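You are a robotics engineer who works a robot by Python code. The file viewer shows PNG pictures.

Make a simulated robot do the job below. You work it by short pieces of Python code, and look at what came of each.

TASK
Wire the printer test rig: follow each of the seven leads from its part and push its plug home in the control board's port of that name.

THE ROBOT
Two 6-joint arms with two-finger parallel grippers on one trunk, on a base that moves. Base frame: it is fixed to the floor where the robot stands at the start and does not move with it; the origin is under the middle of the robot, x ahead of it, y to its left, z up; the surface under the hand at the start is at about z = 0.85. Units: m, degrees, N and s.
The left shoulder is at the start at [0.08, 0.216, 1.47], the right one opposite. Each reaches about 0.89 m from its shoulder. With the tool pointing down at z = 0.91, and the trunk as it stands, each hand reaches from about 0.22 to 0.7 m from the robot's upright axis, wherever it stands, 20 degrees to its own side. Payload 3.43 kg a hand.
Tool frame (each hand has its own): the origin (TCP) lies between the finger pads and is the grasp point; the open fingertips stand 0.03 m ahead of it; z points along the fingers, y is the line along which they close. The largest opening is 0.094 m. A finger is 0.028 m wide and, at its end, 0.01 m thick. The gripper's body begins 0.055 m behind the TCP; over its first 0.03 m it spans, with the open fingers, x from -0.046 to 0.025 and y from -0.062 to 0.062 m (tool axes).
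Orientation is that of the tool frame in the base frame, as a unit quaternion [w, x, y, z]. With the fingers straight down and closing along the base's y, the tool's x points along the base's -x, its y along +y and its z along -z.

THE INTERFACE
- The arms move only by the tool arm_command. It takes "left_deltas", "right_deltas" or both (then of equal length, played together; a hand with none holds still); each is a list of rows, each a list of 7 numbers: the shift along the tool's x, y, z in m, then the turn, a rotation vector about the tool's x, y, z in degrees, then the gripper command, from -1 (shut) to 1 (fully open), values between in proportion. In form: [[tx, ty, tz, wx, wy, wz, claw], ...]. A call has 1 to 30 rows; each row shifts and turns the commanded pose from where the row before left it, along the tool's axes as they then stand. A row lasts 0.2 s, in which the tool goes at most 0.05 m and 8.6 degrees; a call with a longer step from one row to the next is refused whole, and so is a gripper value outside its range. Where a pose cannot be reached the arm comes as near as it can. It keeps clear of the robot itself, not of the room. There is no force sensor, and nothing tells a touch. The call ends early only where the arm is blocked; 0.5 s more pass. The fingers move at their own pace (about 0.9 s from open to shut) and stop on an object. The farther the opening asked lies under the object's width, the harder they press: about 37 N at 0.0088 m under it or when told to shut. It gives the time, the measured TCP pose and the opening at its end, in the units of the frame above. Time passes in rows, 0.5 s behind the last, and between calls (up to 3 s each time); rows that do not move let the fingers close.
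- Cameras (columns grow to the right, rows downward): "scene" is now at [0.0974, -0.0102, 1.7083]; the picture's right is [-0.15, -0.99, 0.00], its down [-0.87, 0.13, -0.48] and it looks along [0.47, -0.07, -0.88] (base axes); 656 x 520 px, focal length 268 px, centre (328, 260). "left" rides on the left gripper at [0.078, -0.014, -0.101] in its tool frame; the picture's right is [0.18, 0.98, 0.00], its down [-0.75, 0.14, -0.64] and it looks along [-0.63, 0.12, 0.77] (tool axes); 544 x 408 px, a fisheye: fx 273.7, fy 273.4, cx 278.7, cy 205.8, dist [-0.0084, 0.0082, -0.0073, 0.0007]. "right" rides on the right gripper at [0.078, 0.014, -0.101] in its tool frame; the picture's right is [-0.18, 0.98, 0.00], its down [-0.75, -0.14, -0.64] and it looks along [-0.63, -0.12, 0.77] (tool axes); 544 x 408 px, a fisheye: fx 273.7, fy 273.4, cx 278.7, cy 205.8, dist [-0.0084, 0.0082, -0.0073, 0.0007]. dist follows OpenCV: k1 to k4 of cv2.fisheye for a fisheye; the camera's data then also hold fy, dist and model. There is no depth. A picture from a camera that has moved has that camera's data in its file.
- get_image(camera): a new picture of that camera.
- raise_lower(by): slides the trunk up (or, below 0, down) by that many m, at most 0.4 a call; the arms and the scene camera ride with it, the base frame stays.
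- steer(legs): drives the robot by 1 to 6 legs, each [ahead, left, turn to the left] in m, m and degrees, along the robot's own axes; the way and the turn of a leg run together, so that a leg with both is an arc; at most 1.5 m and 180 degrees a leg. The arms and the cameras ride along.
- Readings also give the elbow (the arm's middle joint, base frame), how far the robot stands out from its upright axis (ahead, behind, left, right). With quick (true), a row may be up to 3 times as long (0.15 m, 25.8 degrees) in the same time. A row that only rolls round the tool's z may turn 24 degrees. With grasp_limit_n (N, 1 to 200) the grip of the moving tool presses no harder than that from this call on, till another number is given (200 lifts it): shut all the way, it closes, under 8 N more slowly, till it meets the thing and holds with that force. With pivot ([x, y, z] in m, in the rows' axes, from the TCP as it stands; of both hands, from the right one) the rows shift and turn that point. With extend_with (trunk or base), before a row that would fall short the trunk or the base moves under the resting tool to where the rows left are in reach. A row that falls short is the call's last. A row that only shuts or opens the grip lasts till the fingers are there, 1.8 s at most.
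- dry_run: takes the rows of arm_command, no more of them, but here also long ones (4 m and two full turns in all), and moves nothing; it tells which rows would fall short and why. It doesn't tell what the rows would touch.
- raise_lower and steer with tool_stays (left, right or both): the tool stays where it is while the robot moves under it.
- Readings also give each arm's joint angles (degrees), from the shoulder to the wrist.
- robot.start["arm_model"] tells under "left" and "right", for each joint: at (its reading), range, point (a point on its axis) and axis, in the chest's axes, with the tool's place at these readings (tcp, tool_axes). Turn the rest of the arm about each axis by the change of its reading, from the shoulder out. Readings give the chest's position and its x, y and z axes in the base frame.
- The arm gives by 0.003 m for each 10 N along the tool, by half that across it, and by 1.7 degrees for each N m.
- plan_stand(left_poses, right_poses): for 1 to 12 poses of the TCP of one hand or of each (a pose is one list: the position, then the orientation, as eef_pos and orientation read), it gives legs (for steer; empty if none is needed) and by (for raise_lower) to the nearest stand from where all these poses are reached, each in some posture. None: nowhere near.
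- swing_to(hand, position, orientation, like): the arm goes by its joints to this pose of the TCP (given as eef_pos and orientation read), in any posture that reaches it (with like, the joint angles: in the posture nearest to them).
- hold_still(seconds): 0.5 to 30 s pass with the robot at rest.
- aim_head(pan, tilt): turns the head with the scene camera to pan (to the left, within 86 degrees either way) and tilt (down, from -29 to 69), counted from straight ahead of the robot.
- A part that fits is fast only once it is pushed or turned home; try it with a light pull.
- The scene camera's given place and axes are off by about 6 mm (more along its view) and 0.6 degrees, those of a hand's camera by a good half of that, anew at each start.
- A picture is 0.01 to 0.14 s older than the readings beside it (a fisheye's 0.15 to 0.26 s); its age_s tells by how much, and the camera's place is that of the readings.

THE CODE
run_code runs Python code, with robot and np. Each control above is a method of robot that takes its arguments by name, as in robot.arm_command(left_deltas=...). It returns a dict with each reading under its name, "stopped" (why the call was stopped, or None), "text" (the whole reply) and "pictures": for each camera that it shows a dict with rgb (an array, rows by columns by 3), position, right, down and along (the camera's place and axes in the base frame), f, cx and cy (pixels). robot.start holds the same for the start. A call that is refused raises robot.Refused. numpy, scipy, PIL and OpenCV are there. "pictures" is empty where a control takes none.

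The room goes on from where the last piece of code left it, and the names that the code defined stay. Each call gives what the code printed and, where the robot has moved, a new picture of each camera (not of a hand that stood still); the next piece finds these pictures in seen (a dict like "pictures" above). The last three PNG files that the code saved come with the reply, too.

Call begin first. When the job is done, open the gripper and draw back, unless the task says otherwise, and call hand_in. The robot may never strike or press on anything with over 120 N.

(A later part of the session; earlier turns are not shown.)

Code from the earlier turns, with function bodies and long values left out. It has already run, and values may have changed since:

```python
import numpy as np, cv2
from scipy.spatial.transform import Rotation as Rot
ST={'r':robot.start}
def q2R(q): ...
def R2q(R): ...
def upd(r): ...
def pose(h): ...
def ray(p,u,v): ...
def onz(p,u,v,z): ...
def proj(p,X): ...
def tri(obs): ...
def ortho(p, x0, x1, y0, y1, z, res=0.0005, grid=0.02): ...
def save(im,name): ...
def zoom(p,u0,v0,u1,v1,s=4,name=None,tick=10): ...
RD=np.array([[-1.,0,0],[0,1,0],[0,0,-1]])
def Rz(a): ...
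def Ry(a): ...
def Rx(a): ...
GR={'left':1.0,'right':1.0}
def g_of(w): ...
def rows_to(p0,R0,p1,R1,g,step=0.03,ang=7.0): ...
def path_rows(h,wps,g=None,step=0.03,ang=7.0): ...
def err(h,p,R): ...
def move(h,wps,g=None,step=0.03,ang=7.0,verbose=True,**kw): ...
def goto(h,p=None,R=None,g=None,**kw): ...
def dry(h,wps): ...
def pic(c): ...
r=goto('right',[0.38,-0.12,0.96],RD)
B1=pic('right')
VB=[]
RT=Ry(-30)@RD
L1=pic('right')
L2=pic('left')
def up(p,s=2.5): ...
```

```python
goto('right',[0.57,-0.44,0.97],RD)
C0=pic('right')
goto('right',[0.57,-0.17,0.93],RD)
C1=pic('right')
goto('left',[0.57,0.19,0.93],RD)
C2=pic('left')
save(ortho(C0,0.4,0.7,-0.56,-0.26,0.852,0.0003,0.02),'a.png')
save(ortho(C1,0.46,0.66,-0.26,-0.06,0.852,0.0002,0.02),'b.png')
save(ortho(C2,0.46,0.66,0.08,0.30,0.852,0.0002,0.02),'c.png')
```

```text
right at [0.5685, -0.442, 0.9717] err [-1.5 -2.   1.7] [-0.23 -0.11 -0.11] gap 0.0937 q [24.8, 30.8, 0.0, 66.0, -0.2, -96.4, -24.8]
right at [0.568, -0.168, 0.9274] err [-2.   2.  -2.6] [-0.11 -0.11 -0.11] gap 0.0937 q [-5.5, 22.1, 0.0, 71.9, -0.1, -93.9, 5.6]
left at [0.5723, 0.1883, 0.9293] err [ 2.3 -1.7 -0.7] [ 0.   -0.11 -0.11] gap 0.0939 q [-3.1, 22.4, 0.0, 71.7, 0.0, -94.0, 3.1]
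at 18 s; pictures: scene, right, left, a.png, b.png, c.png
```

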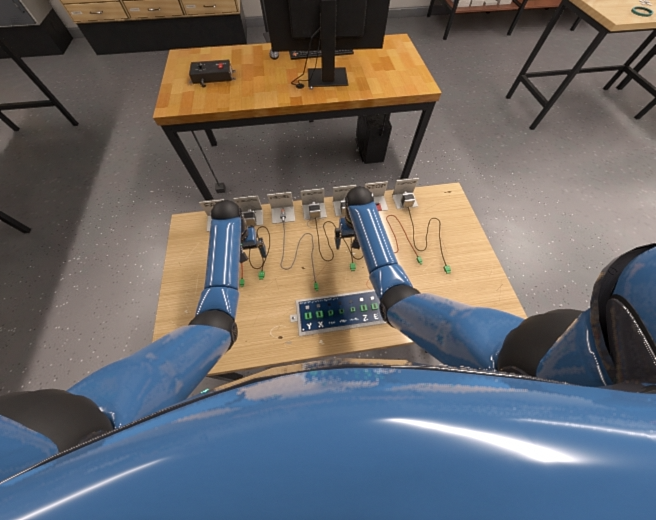

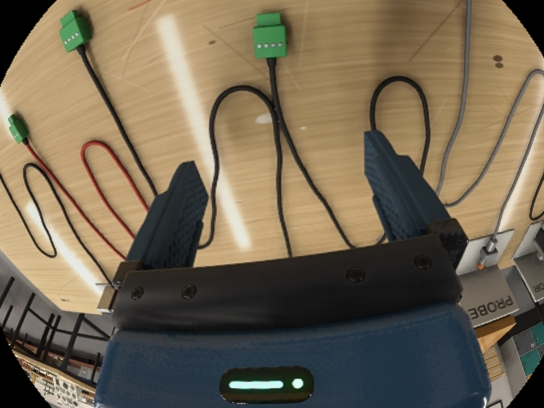

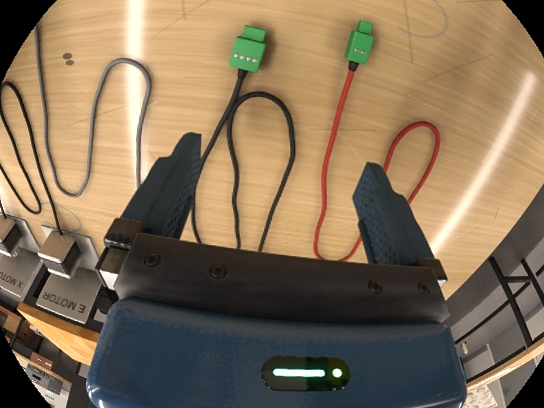

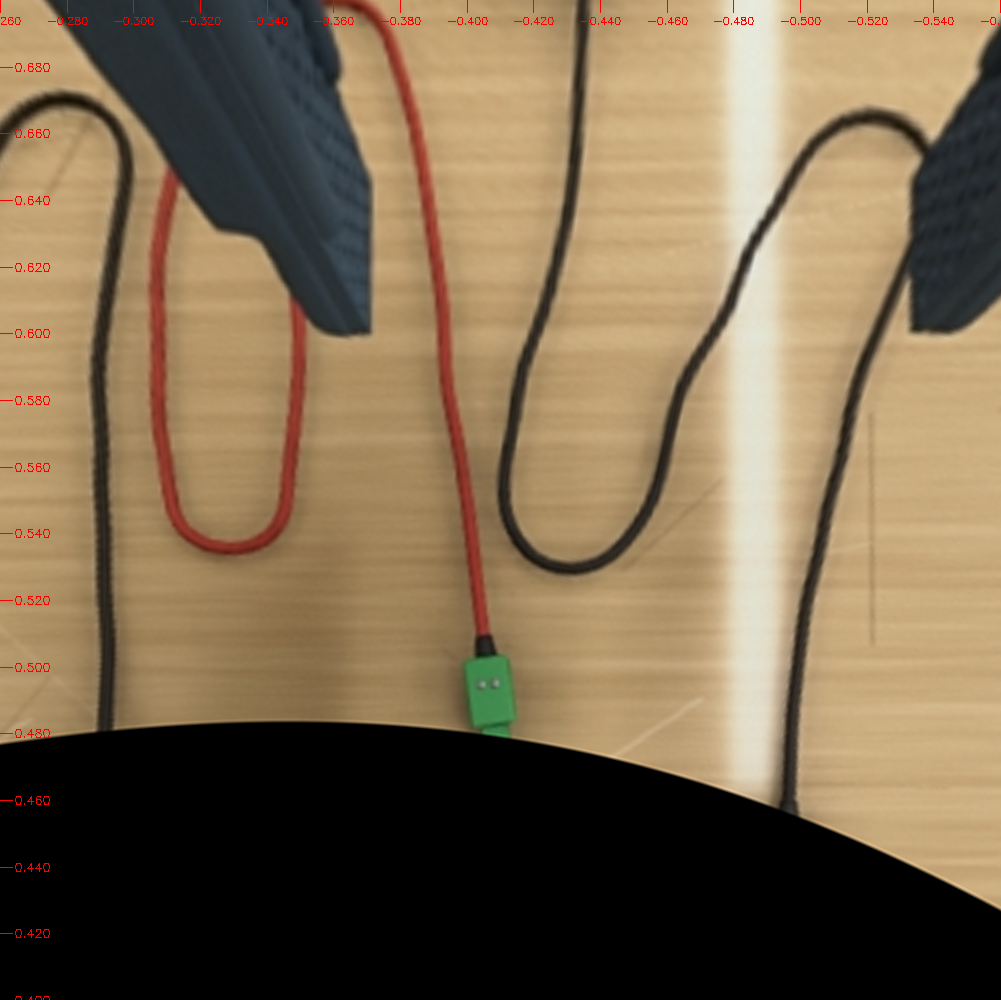

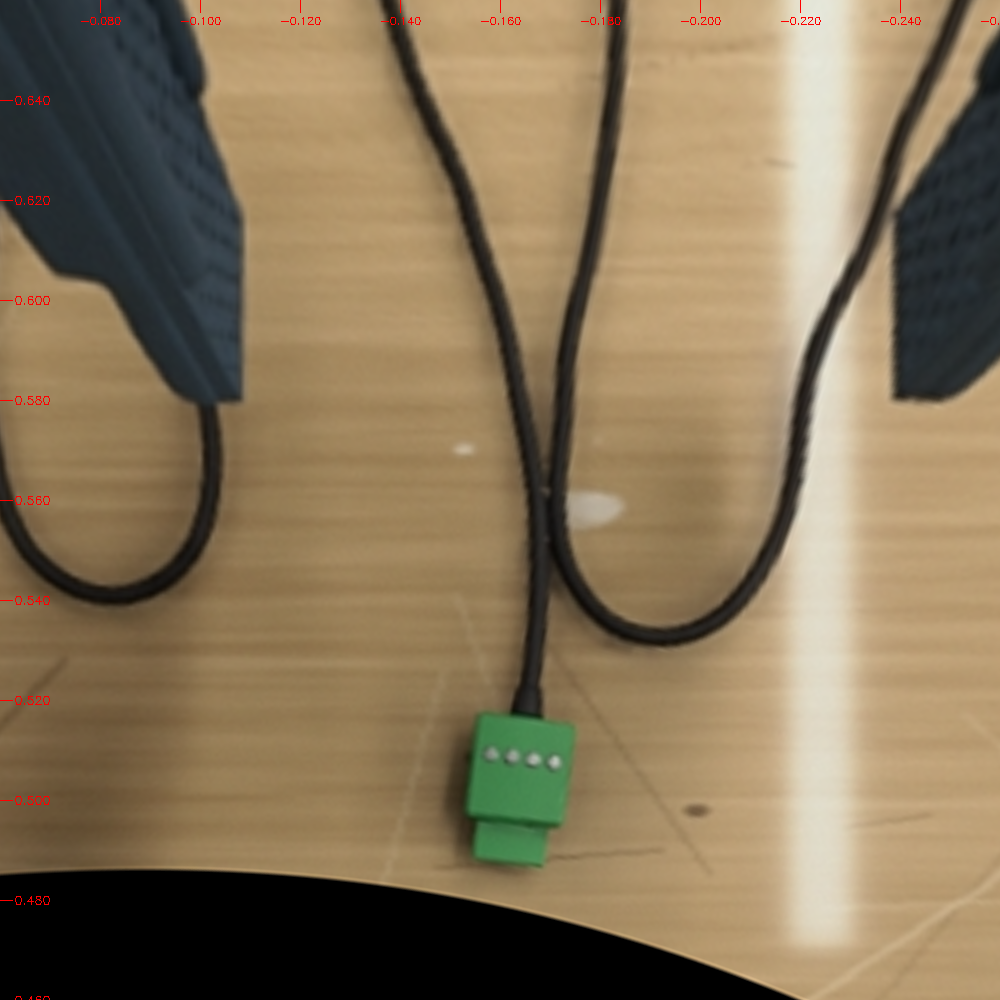

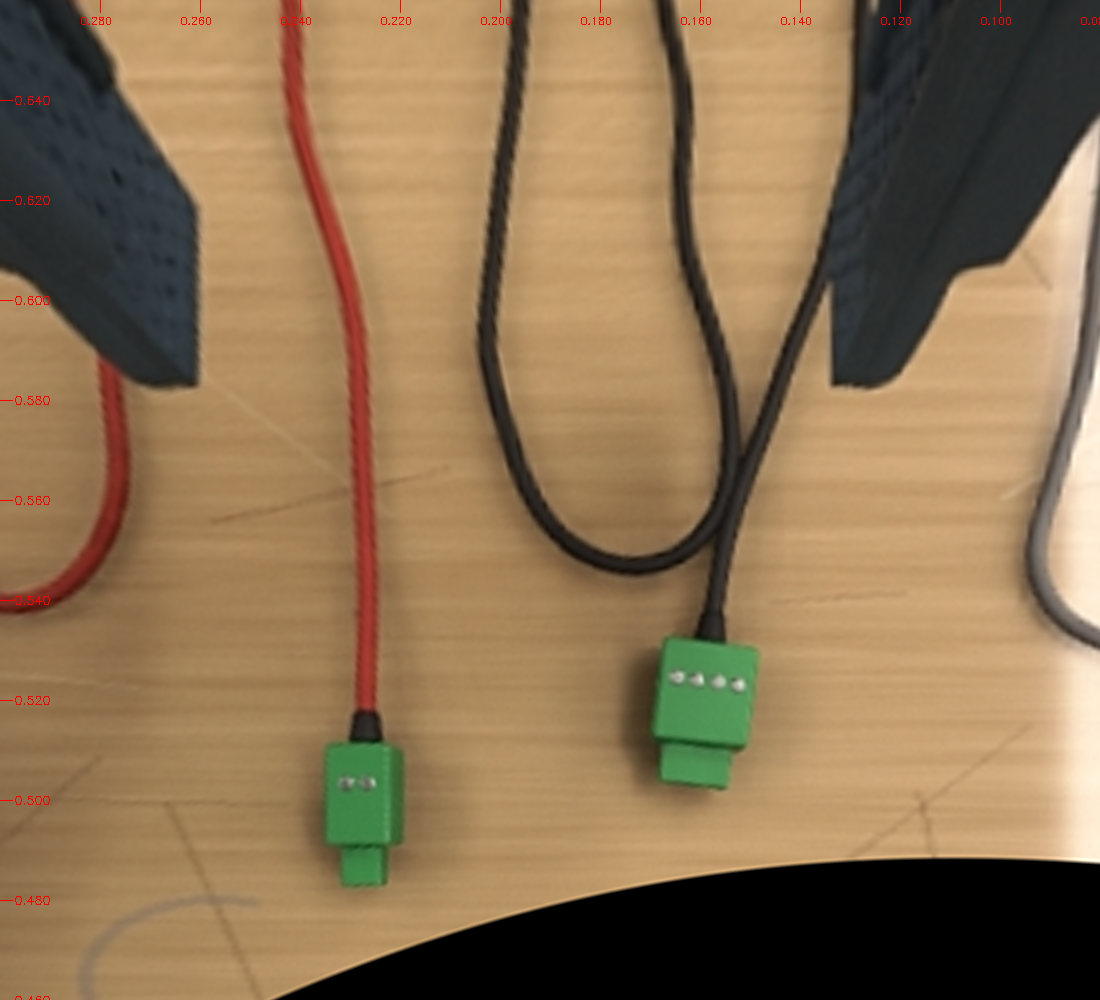

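```python
from scipy.optimize import least_squares
AM=robot.start['arm_model']
def fk(h,q,chest=None):
    m=AM[h]; p=np.array(m['tcp']); R=np.array(m['tool_axes']).T
    pts=[np.array(x) for x in m['point']]
    for j in range(6,-1,-1):
        if j==2: continue
        ax=np.array(m['axis'][j]); ax=ax/np.linalg.norm(ax)
        Q=Rot.from_rotvec(ax*np.radians(q[j]-m['at'][j])).as_matrix(); o=np.array(m['point'][j])
        p=o+Q@(p-o); R=Q@R
        for k in range(j+1,7): pts[k]=o+Q@(pts[k]-o)
    if chest is not None:
        c,C=chest; return c+C@p, C@R, [c+C@x for x in pts]
    return p,R,pts
def chest_now():
    r=ST['r']; return np.array(r['chest position']), np.array(r['chest axes']).T
def ik(h,p,R,chest,q0):
    idx=[0,1,3,4,5,6]; rg=np.array(AM[h]['range'])[idx]
    def f(x):
        q=np.zeros(7); q[idx]=x; pp,RR,_=fk(h,q,chest)
        return np.r_[(pp-p)*1000, np.degrees(Rot.from_matrix(RR@R.T).as_rotvec())*3]
    x0=np.clip(np.array(q0,float)[idx],rg[:,0]+.1,rg[:,1]-.1)
    s=least_squares(f,x0,bounds=(rg[:,0],rg[:,1]))
    q=np.zeros(7); q[idx]=s.x
    return np.round(q,1), round(float(np.linalg.norm(s.fun)),2)
for h in('left','right'):
    print(h,fk(h,ST['r'][h+'_joint angles'],chest_now())[0],ST['r'][h+'_eef_pos'])
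goto('right',[0.45,-0.17,1.0],Ry(-10)@RD)
Rl=Rx(-40)@Rz(-90)@RD
print(Rl)
print(dry('left',[([0.5,0.15,1.02],RD),([0.44,0.03,1.0],Rl)]))
```

```text
left [0.57281208 0.18932728 0.92887866] [0.5723, 0.1883, 0.9293]
right [ 0.57020336 -0.16944841  0.927939  ] [0.5681, -0.1682, 0.9274]
right at [0.4523, -0.1706, 1.0023] err [ 2.3 -0.6  2.3] [0.1  0.24 0.12] gap 0.0937 q [-7.6, -0.3, 0.0, 114.6, -1.3, -104.7, 7.1]
[[-2.22044605e-16  1.00000000e+00  0.00000000e+00]
 [ 7.66044443e-01  1.70096036e-16 -6.42787610e-01]
 [-6.42787610e-01 -1.42727521e-16 -7.66044443e-01]]
every row is in reach
at 19 s; pictures: scene, right
```

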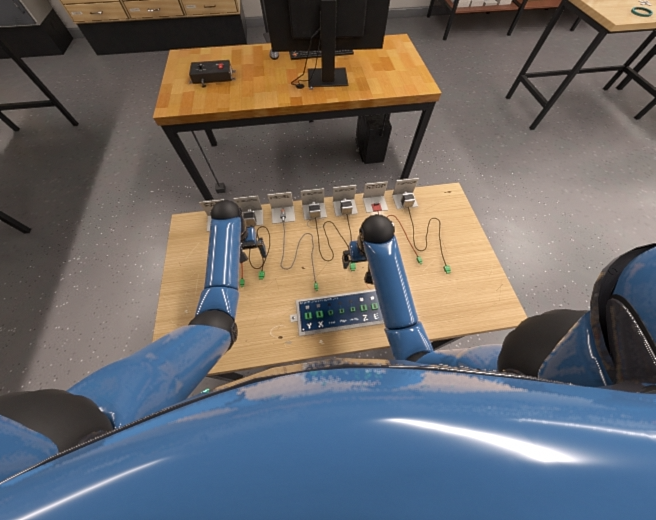

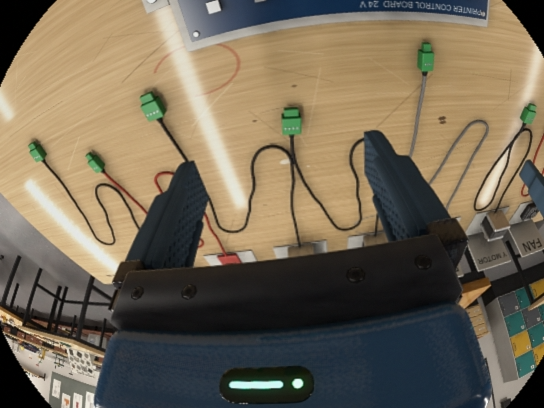

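```python
Rl=Rx(-70)@Rz(-90)@RD
print(dry('left',[([0.5,0.15,1.02],RD),([0.43,-0.02,1.06],Rl)]))
move('left',[([0.5,0.15,1.02],RD),([0.43,-0.02,1.06],Rl)])
H1=pic('left')
# rectify to the right tool's x-z plane
def planeview(p,O,ex,ey,w,hh,res):
    a=np.arange(-w/2,w/2,res); b=np.arange(-hh/2,hh/2,res)
    A,B=np.meshgrid(a,b); P=O+A[...,None]*ex+B[...,None]*ey
    uv=proj(p,P).astype(np.float32)
    return np.ascontiguousarray(cv2.remap(p['rgb'],uv[...,0],uv[...,1],cv2.INTER_CUBIC))
pr,Rr=pose('right')
im=planeview(H1,pr-0.06*Rr[:,2],Rr[:,0],Rr[:,2],0.3,0.26,0.00025)
for k in range(-14,15,2):
    c=int(600+k*40); cv2.line(im,(c,0),(c,15),(255,0,0),1); cv2.putText(im,str(k*10),(c-10,30),0,0.4,(255,0,0),1)
for k in range(-18,7,2):
    c=int(520+240+k*40); cv2.line(im,(0,c),(15,c),(255,0,0),1); cv2.putText(im,str(k*10),(18,c+4),0,0.4,(255,0,0),1)
save(im,'a.png')
```

```text
every row is in reach
left at [0.4289, -0.0186, 1.0628] err [-1.1  1.4  2.8] [-0.26 -0.26  0.48] gap 0.0939 q [-6.8, -1.0, 0.0, 102.3, 69.2, -87.1, -77.2]
at 24 s; pictures: scene, left, a.png
```

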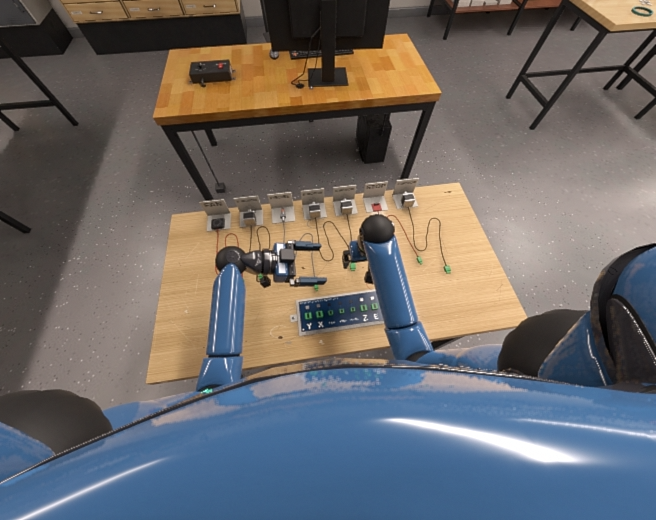

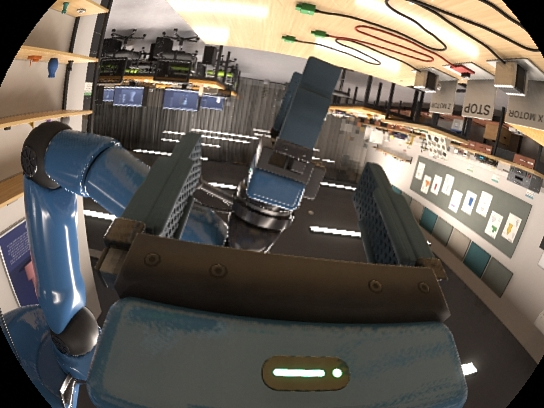

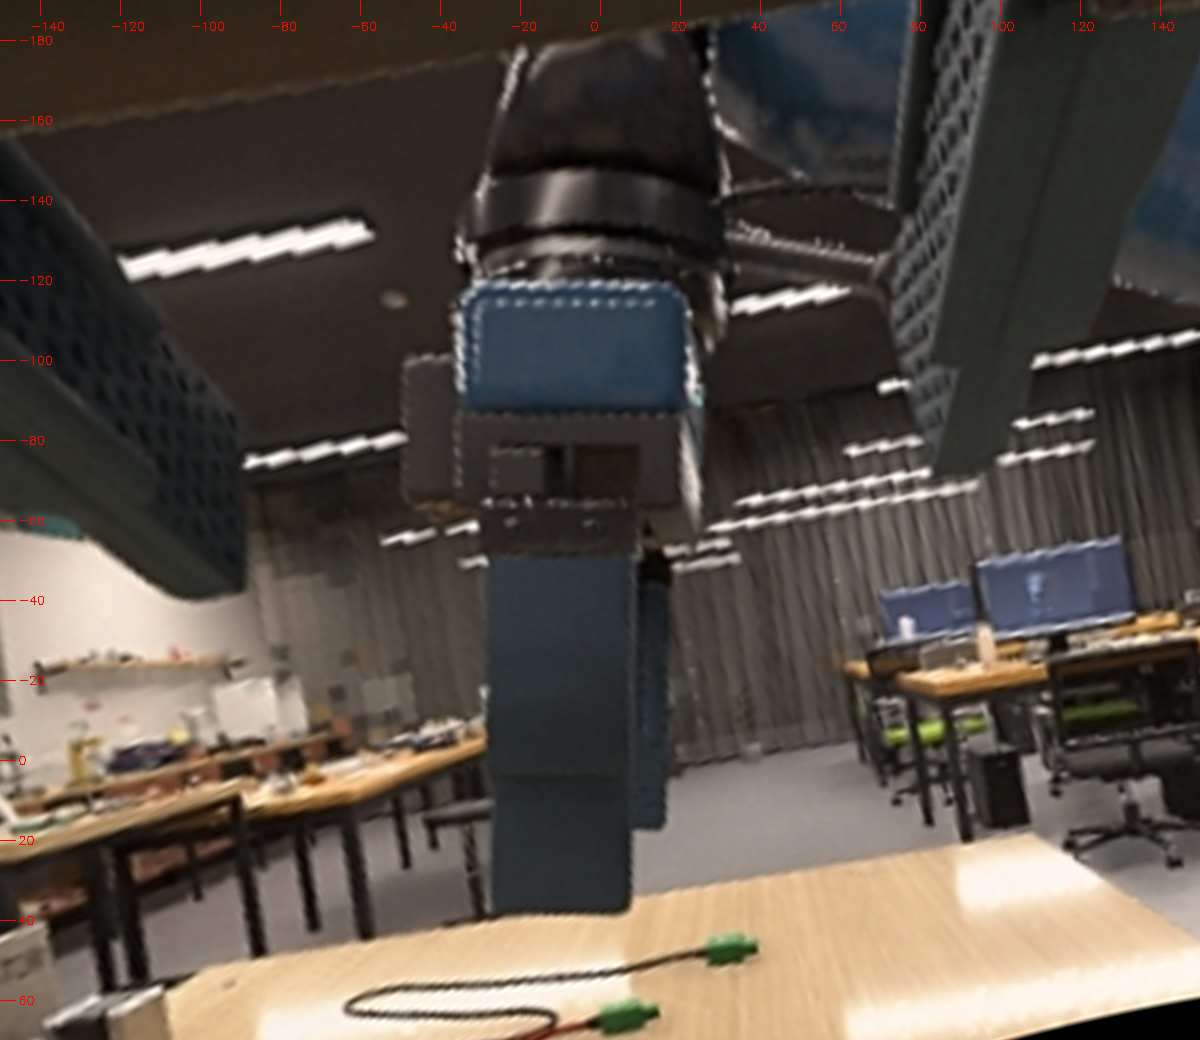

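```python
goto('left',[0.38,-0.02,1.08],Rl)
H1=pic('left')
pr,Rr=pose('right')
im=planeview(H1,pr-0.06*Rr[:,2],Rr[:,0],Rr[:,2],0.3,0.26,0.00025)
for k in range(-14,15,2):
    c=int(600+k*40); cv2.line(im,(c,0),(c,15),(255,0,0),1); cv2.putText(im,str(k*10),(c-10,30),0,0.4,(255,0,0),1)
for k in range(-18,7,2):
    c=int(520+240+k*40); cv2.line(im,(0,c),(15,c),(255,0,0),1); cv2.putText(im,str(k*10),(18,c+4),0,0.4,(255,0,0),1)
save((255*(im/255.)**0.6).astype(np.uint8),'a.png')
```

```text
left at [0.3787, -0.02, 1.0799] err [-1.3  0.  -0.1] [-0.03  0.27  0.11] gap 0.0939 q [-8.1, -8.0, 0.0, 112.6, 68.8, -87.7, -73.3]
at 25 s; pictures: scene, left, a.png
```

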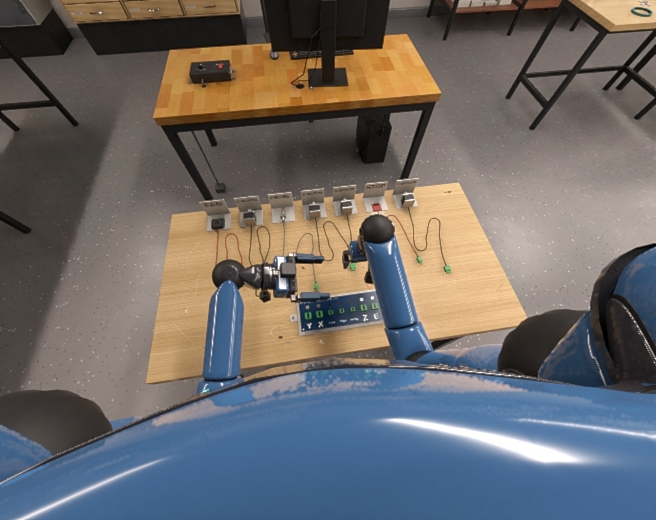

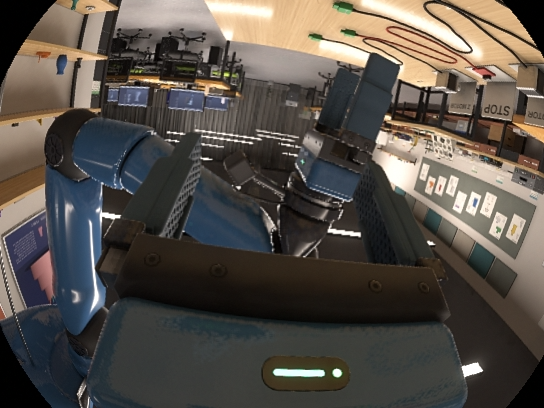

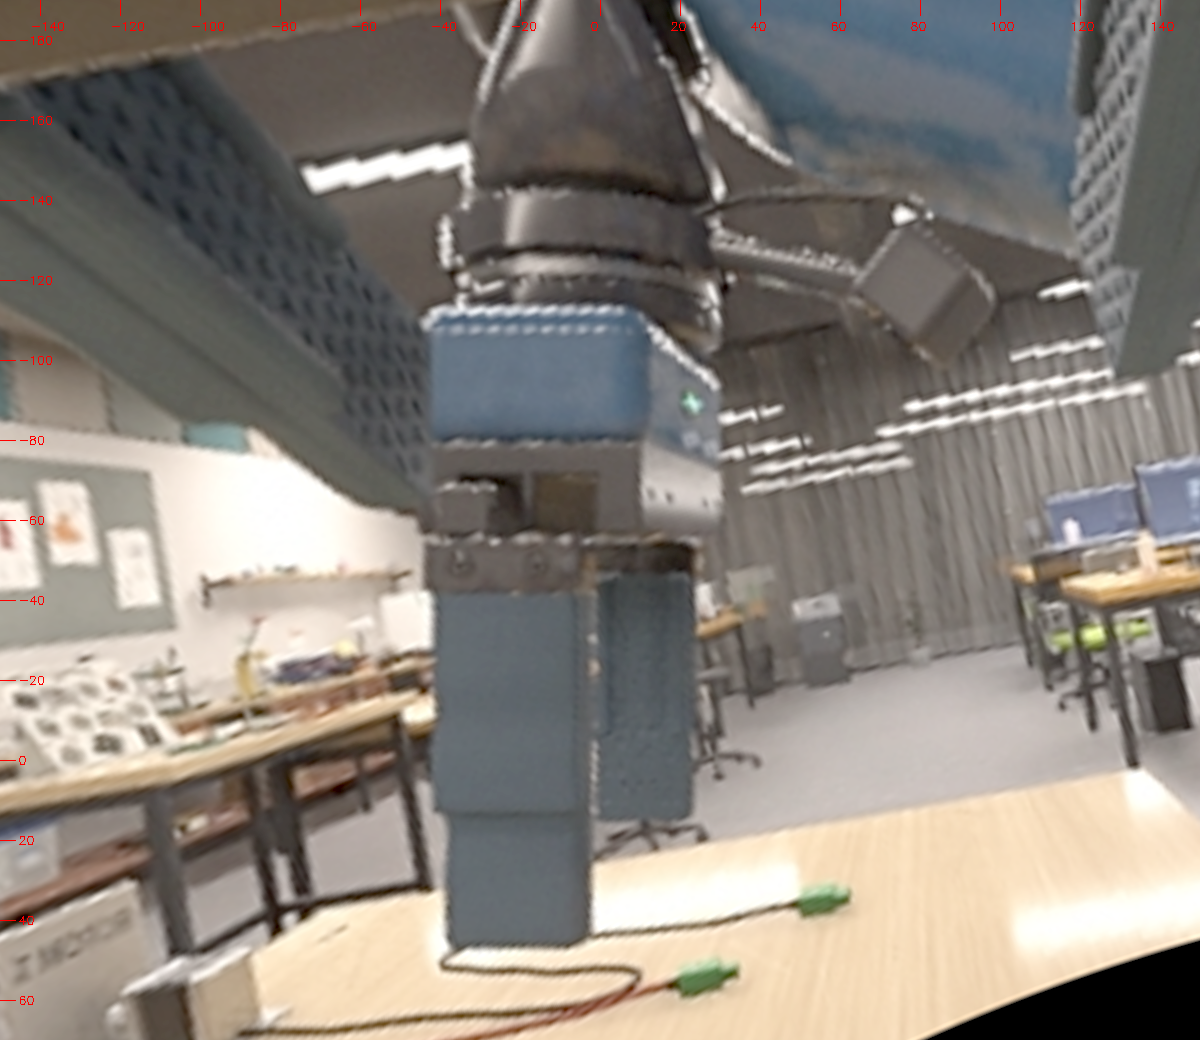

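```python
def zp(x,y,u0=120,v0=20,s=4): return (u0+x/s-0.5, v0+y/s-0.5)
obs={'E':{0:(548,394),1:(45,518)},'Z':{0:(787,351),1:(219,468)},'PROBE':{0:(1018,325),1:(419,421)},
'STOP':{0:(1224,309),1:(645,376),2:(127,499)},'FAN':{1:(880,343),2:(312,453)},'X':{1:(1101,320),2:(530,407)},'Y':{1:(1293,309),2:(762,367)},
'pcbc':{0:(324,142)},}
for k,o in obs.items():
    if len(o)>1:
        X,e=tri([(VB[i],*zp(*xy)) for i,xy in o.items()]); print(k,X.round(4),np.round(e,4))
# repeatability test with purely relative rows
goto('left',[0.45,0.2,1.06],Ry(-20)@RD)
goto('right',[0.38,-0.10,0.94],RD)
T=[]
for d in ([0,0.04,0],[0,-0.04,0],[0.03,0,0],[-0.03,0,0],[0,0,-0.03],[0,0,0.03],[0,-0.04,0],[0,0.04,0]):
    r=upd(robot.arm_command(right_deltas=[[*d,0,0,0,1]]))
    p=pic('right'); T.append(p)
    print(d,r['right_eef_pos'],ST['r']['right_eef_pos'],p['position'],fk('right',r['right_joint angles'],chest_now())[0].round(4),r['chest position'])
```

```text
E [ 0.3428 -0.201   0.8784] [0.0004 0.0004]
Z [ 0.3428 -0.1651  0.8776] [0.0006 0.0006]
PROBE [ 0.3426 -0.1298  0.8786] [0.0005 0.0005]
STOP [ 0.3435 -0.0942  0.8771] [0.0012 0.0007 0.0012]
FAN [ 0.3448 -0.0589  0.8757] [0.0006 0.0006]
X [ 0.3451 -0.0226  0.8748] [0.0008 0.0008]
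Y [0.3451 0.0137 0.8742] [0.0009 0.0009]
left at [0.4546, 0.2008, 1.0594] err [ 4.6  0.8 -0.6] [-0.28  0.08 -0.4 ] gap 0.0939 q [-2.7, -2.8, 0.0, 126.7, -0.6, -103.9, 2.2]
right at [0.3807, -0.0998, 0.9385] err [ 0.7  0.2 -1.5] [-0.57 -0.34 -0.11] gap 0.0937 q [-21.4, -5.2, 0.0, 108.9, -0.5, -103.4, 21.4]
[0, 0.04, 0] [0.379, -0.0598, 0.9383] [0.379, -0.0598, 0.9383] [ 0.3013 -0.0435  1.0391] [ 0.3794 -0.0589  0.9389] [0.0004, 0.0009, 1.4693]
[0, -0.04, 0] [0.3798, -0.0993, 0.9403] [0.3798, -0.0993, 0.9403] [ 0.3014 -0.0844  1.0421] [ 0.3814 -0.0993  0.9416] [0.0007, -0.001, 1.4697]
[0.03, 0, 0] [0.3511, -0.0991, 0.9411] [0.3511, -0.0991, 0.9411] [ 0.2729 -0.0853  1.0421] [ 0.3503 -0.1004  0.9407] [-0.0004, -0.0001, 1.4692]
[-0.03, 0, 0] [0.3805, -0.0999, 0.9405] [0.3805, -0.0999, 0.9405] [ 0.302  -0.0837  1.042 ] [ 0.3792 -0.0994  0.9402] [0.0005, 0.0004, 1.4693]
[0, 0, -0.03] [0.3819, -0.0999, 0.9702] [0.3819, -0.0999, 0.9702] [ 0.303  -0.0851  1.0719] [ 0.3792 -0.0995  0.9712] [-0.0004, 0.0007, 1.4697]
[0, 0, 0.03] [0.3811, -0.1019, 0.9403] [0.3811, -0.1019, 0.9403] [ 0.3032 -0.0847  1.0427] [ 0.3799 -0.1006  0.9415] [-0.0005, 0.0004, 1.4697]
[0, -0.04, 0] [0.381, -0.1408, 0.9426] [0.381, -0.1408, 0.9426] [ 0.3028 -0.1268  1.0438] [ 0.38   -0.1413  0.942 ] [-0.0007, -0.0013, 1.4695]
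[0, 0.04, 0] [0.381, -0.1002, 0.9426] [0.381, -0.1002, 0.9426] [ 0.3022 -0.0849  1.044 ] [ 0.3807 -0.0996  0.9416] [-0.0002, 0.0001, 1.4686]
at 35 s; pictures: scene, right, left
```

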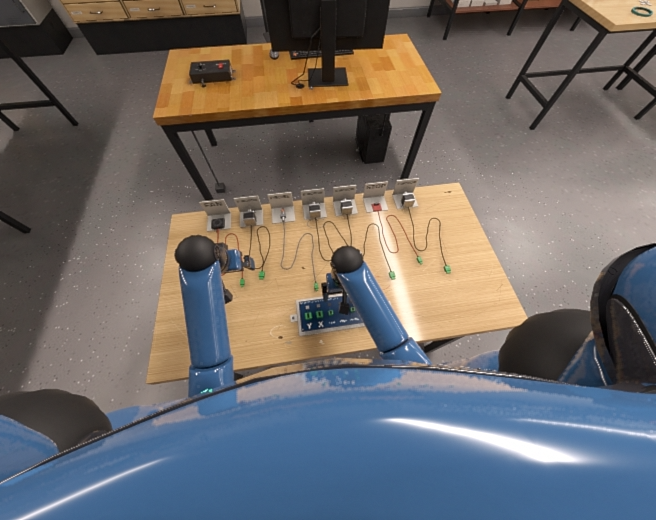

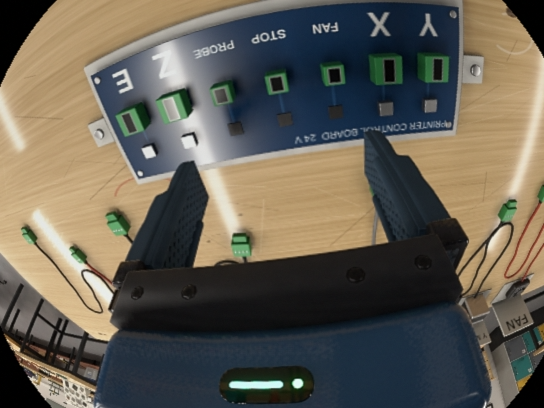

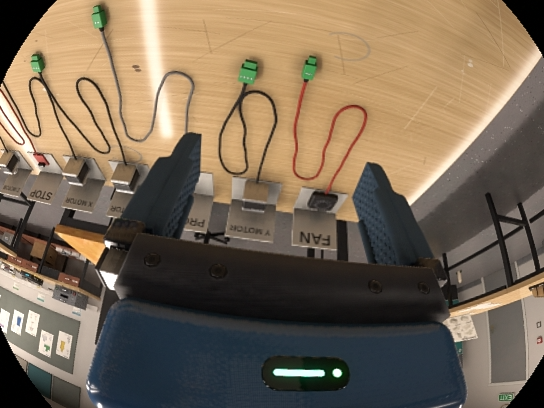

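```python
save(ortho(T[1],0.325,0.365,-0.15,-0.005,0.8765,0.0001,0.005),'a.png')
save(ortho(T[1],0.28,0.42,-0.26,0.07,0.862,0.00022,0.01),'b.png')
save(ortho(C1,0.48,0.53,-0.19,-0.14,0.861,0.00006,0.005),'c.png')
```

```text
at 35 s; pictures: a.png, b.png, c.png
```

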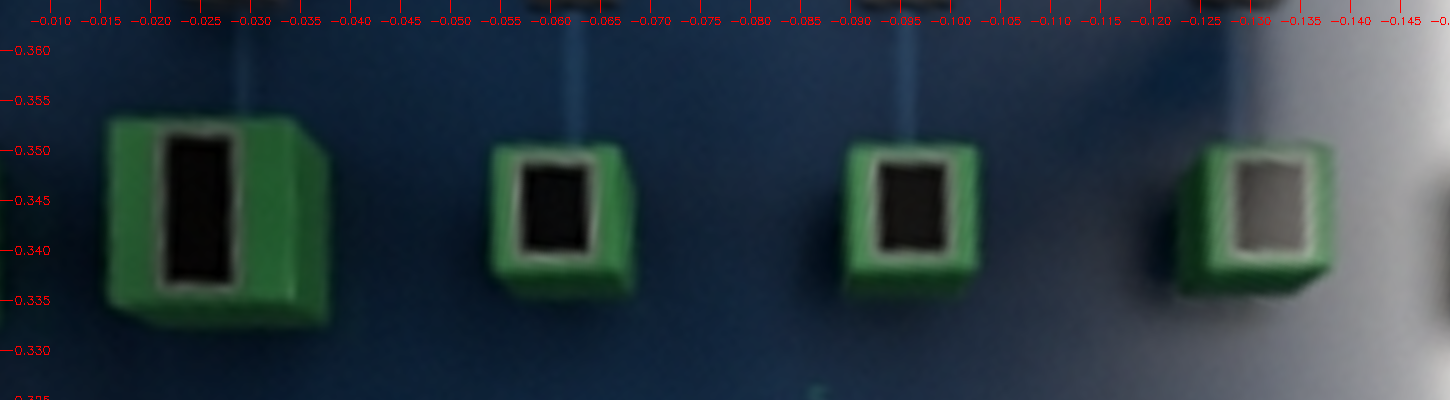

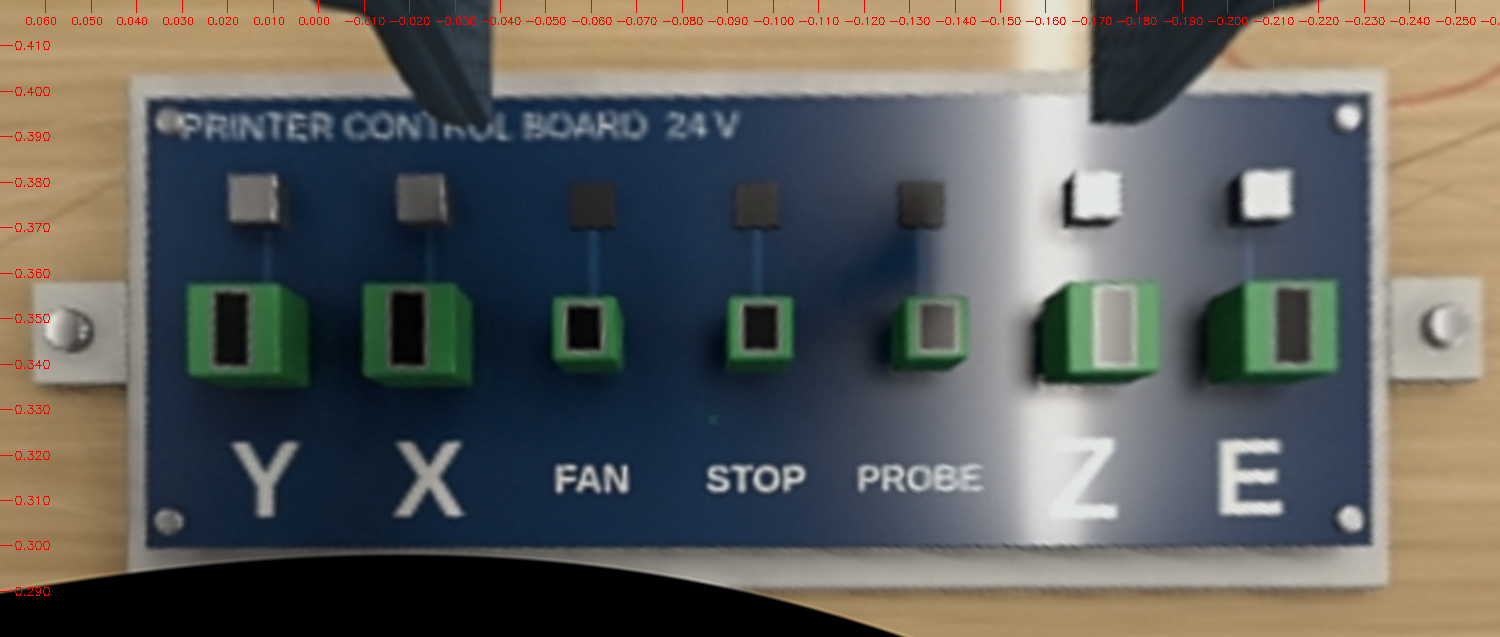

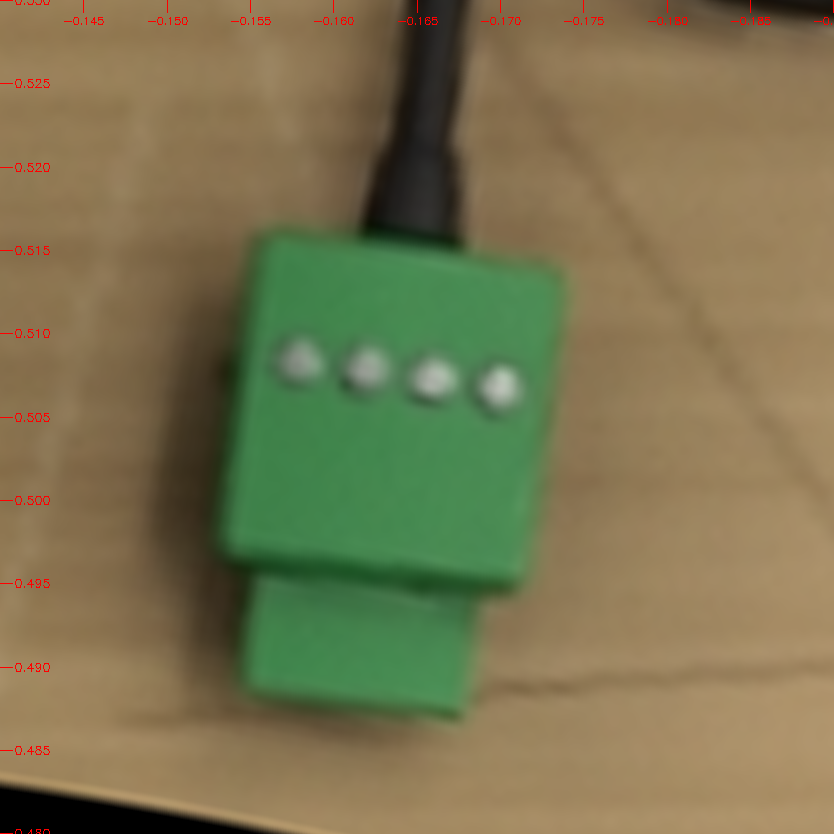

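```python
Rl=Rx(-15)@Rz(-110)@RD
wp=[([0.42,0.36,1.04],Rz(-50)@RD),([0.28,0.36,1.0],Rl)]
print(dry('left',wp))
move('left',wp)
H2=pic('left')
save(cv2.resize(H2['rgb'][::-1,::-1],None,fx=2.5,fy=2.5,interpolation=cv2.INTER_CUBIC),'a.png')
```

```text
left hand would fall short: row 2, 3, 4 (row 2: joint 5 at its end (1 is at the shoulder); short by 0.065 m and 21.0 degrees; no clear posture reaches the last pose from here; it does with the base 0.0 m ahead and 0.2 to the left; with extend_with the robot looks for a place from which the rows are in reach)
left at [0.4343, 0.2944, 1.0472] err [154.3 -65.6  47.2] [ 4.93  4.74 79.97] gap 0.0939 q [14.9, 1.6, 0.0, 121.2, 4.5, -114.9, -42.6]
at 36 s; pictures: scene, left, a.png
```

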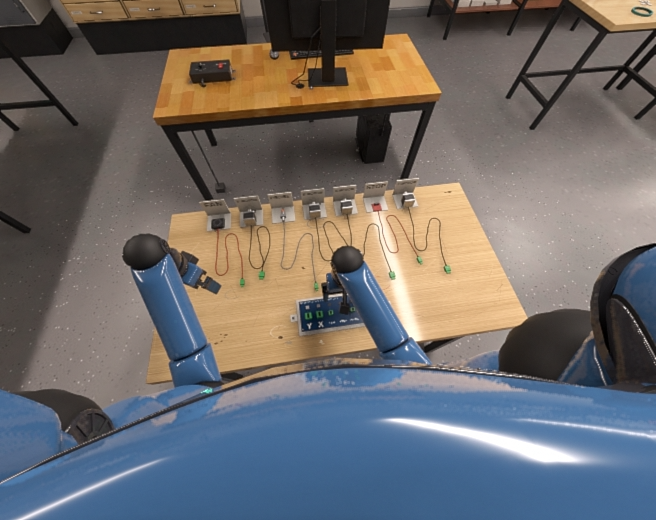

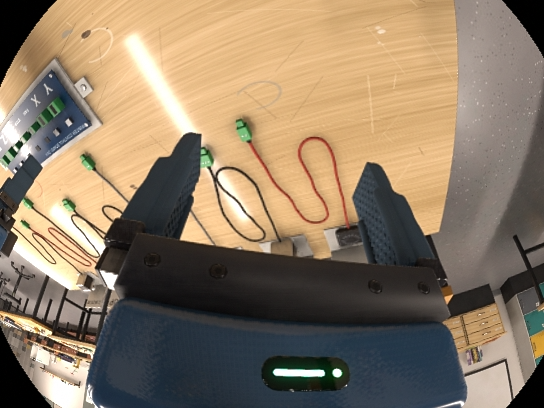

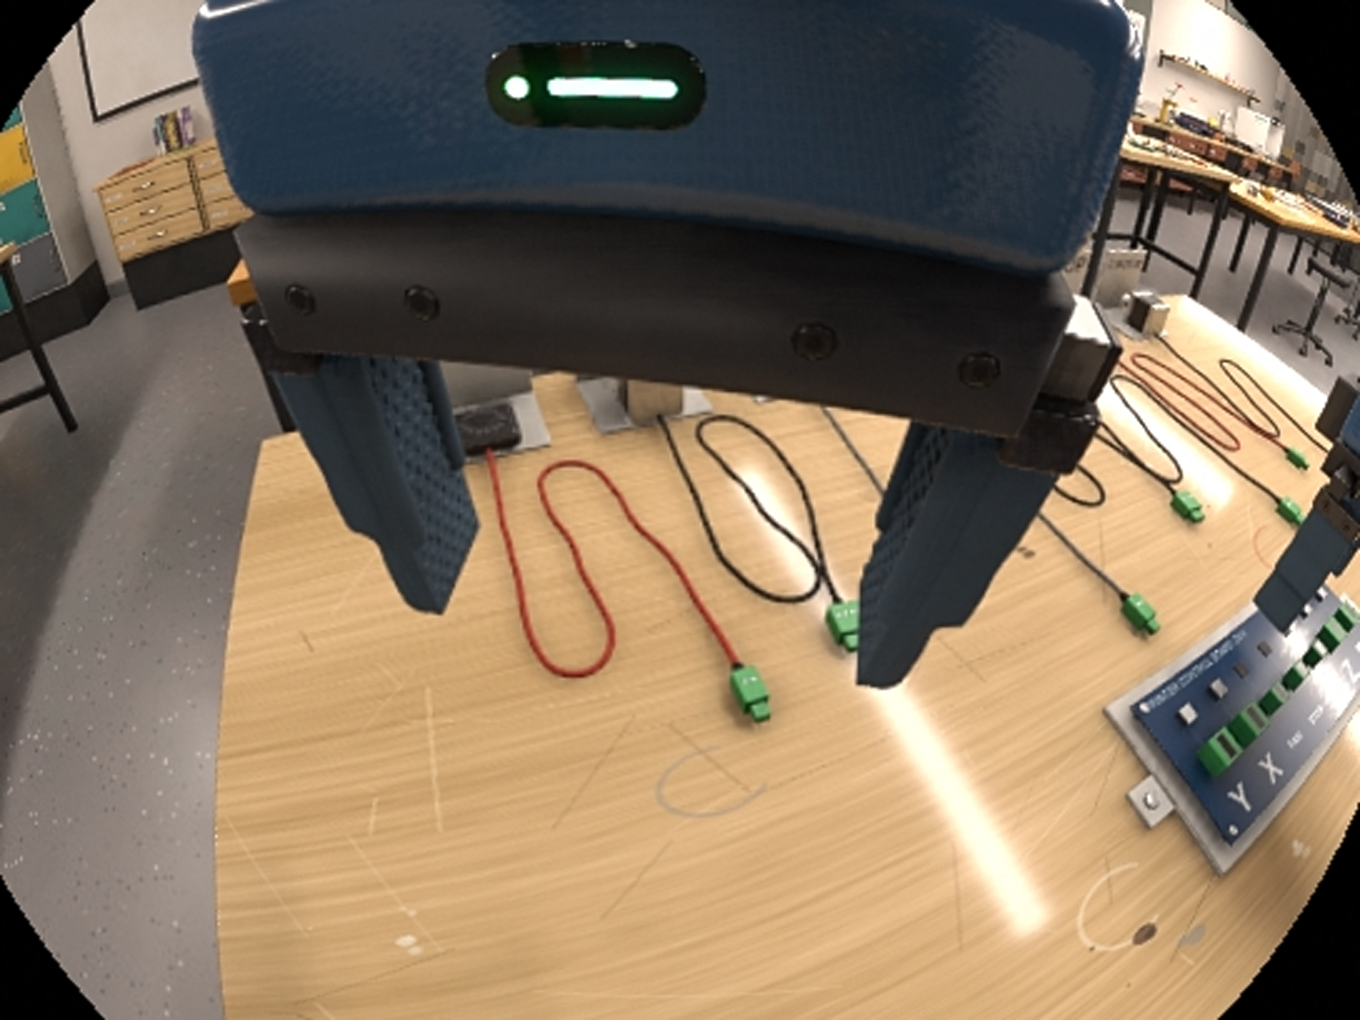

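```python
def move(h,wps,g=None,step=0.03,ang=7.0,verbose=True,check=True,**kw):
    rows,p,R=path_rows(h,wps,g,step,ang)
    if check:
        t=robot.dry_run(**{h+'_deltas':rows if len(rows)<=30 else path_rows(h,wps,g,0.1,25)[0]})['text']
        if 'every row is in reach' not in t: raise RuntimeError(t)
    if g is not None: GR[h]=g
    for i in range(0,len(rows),30):
        r=upd(robot.arm_command(**{h+'_deltas':rows[i:i+30]},**kw))
        if r.get('stopped'): break
    if verbose: print(h,'at',r[h+'_eef_pos'],'err',*err(h,p,R),'gap',r[h+'_finger_gap'],'q',r[h+'_joint angles'])
    return r
Rl=Rz(-90)@Ry(-15)@RD
print(ik('left',np.array([0.27,0.36,0.95]),Rl,chest_now(),ST['r']['left_joint angles']))
move('left',[([0.40,0.33,0.97],Rz(-50)@Ry(-10)@RD),([0.27,0.36,0.95],Rl)])
H2=pic('left')
save(cv2.resize(H2['rgb'][::-1,::-1],None,fx=2.5,fy=2.5,interpolation=cv2.INTER_CUBIC),'a.png')
```

```text
(array([  46. ,  -12.6,    0. ,  116.6,   11.4, -114.5, -132.2]), 0.0)
left at [0.2673, 0.3607, 0.9508] err [-2.7  0.7  0.8] [-0.19  0.1   0.15] gap 0.0939 q [46.4, -12.7, 0.0, 116.5, 11.4, -114.5, -132.4]
at 39 s; pictures: scene, left, a.png
```

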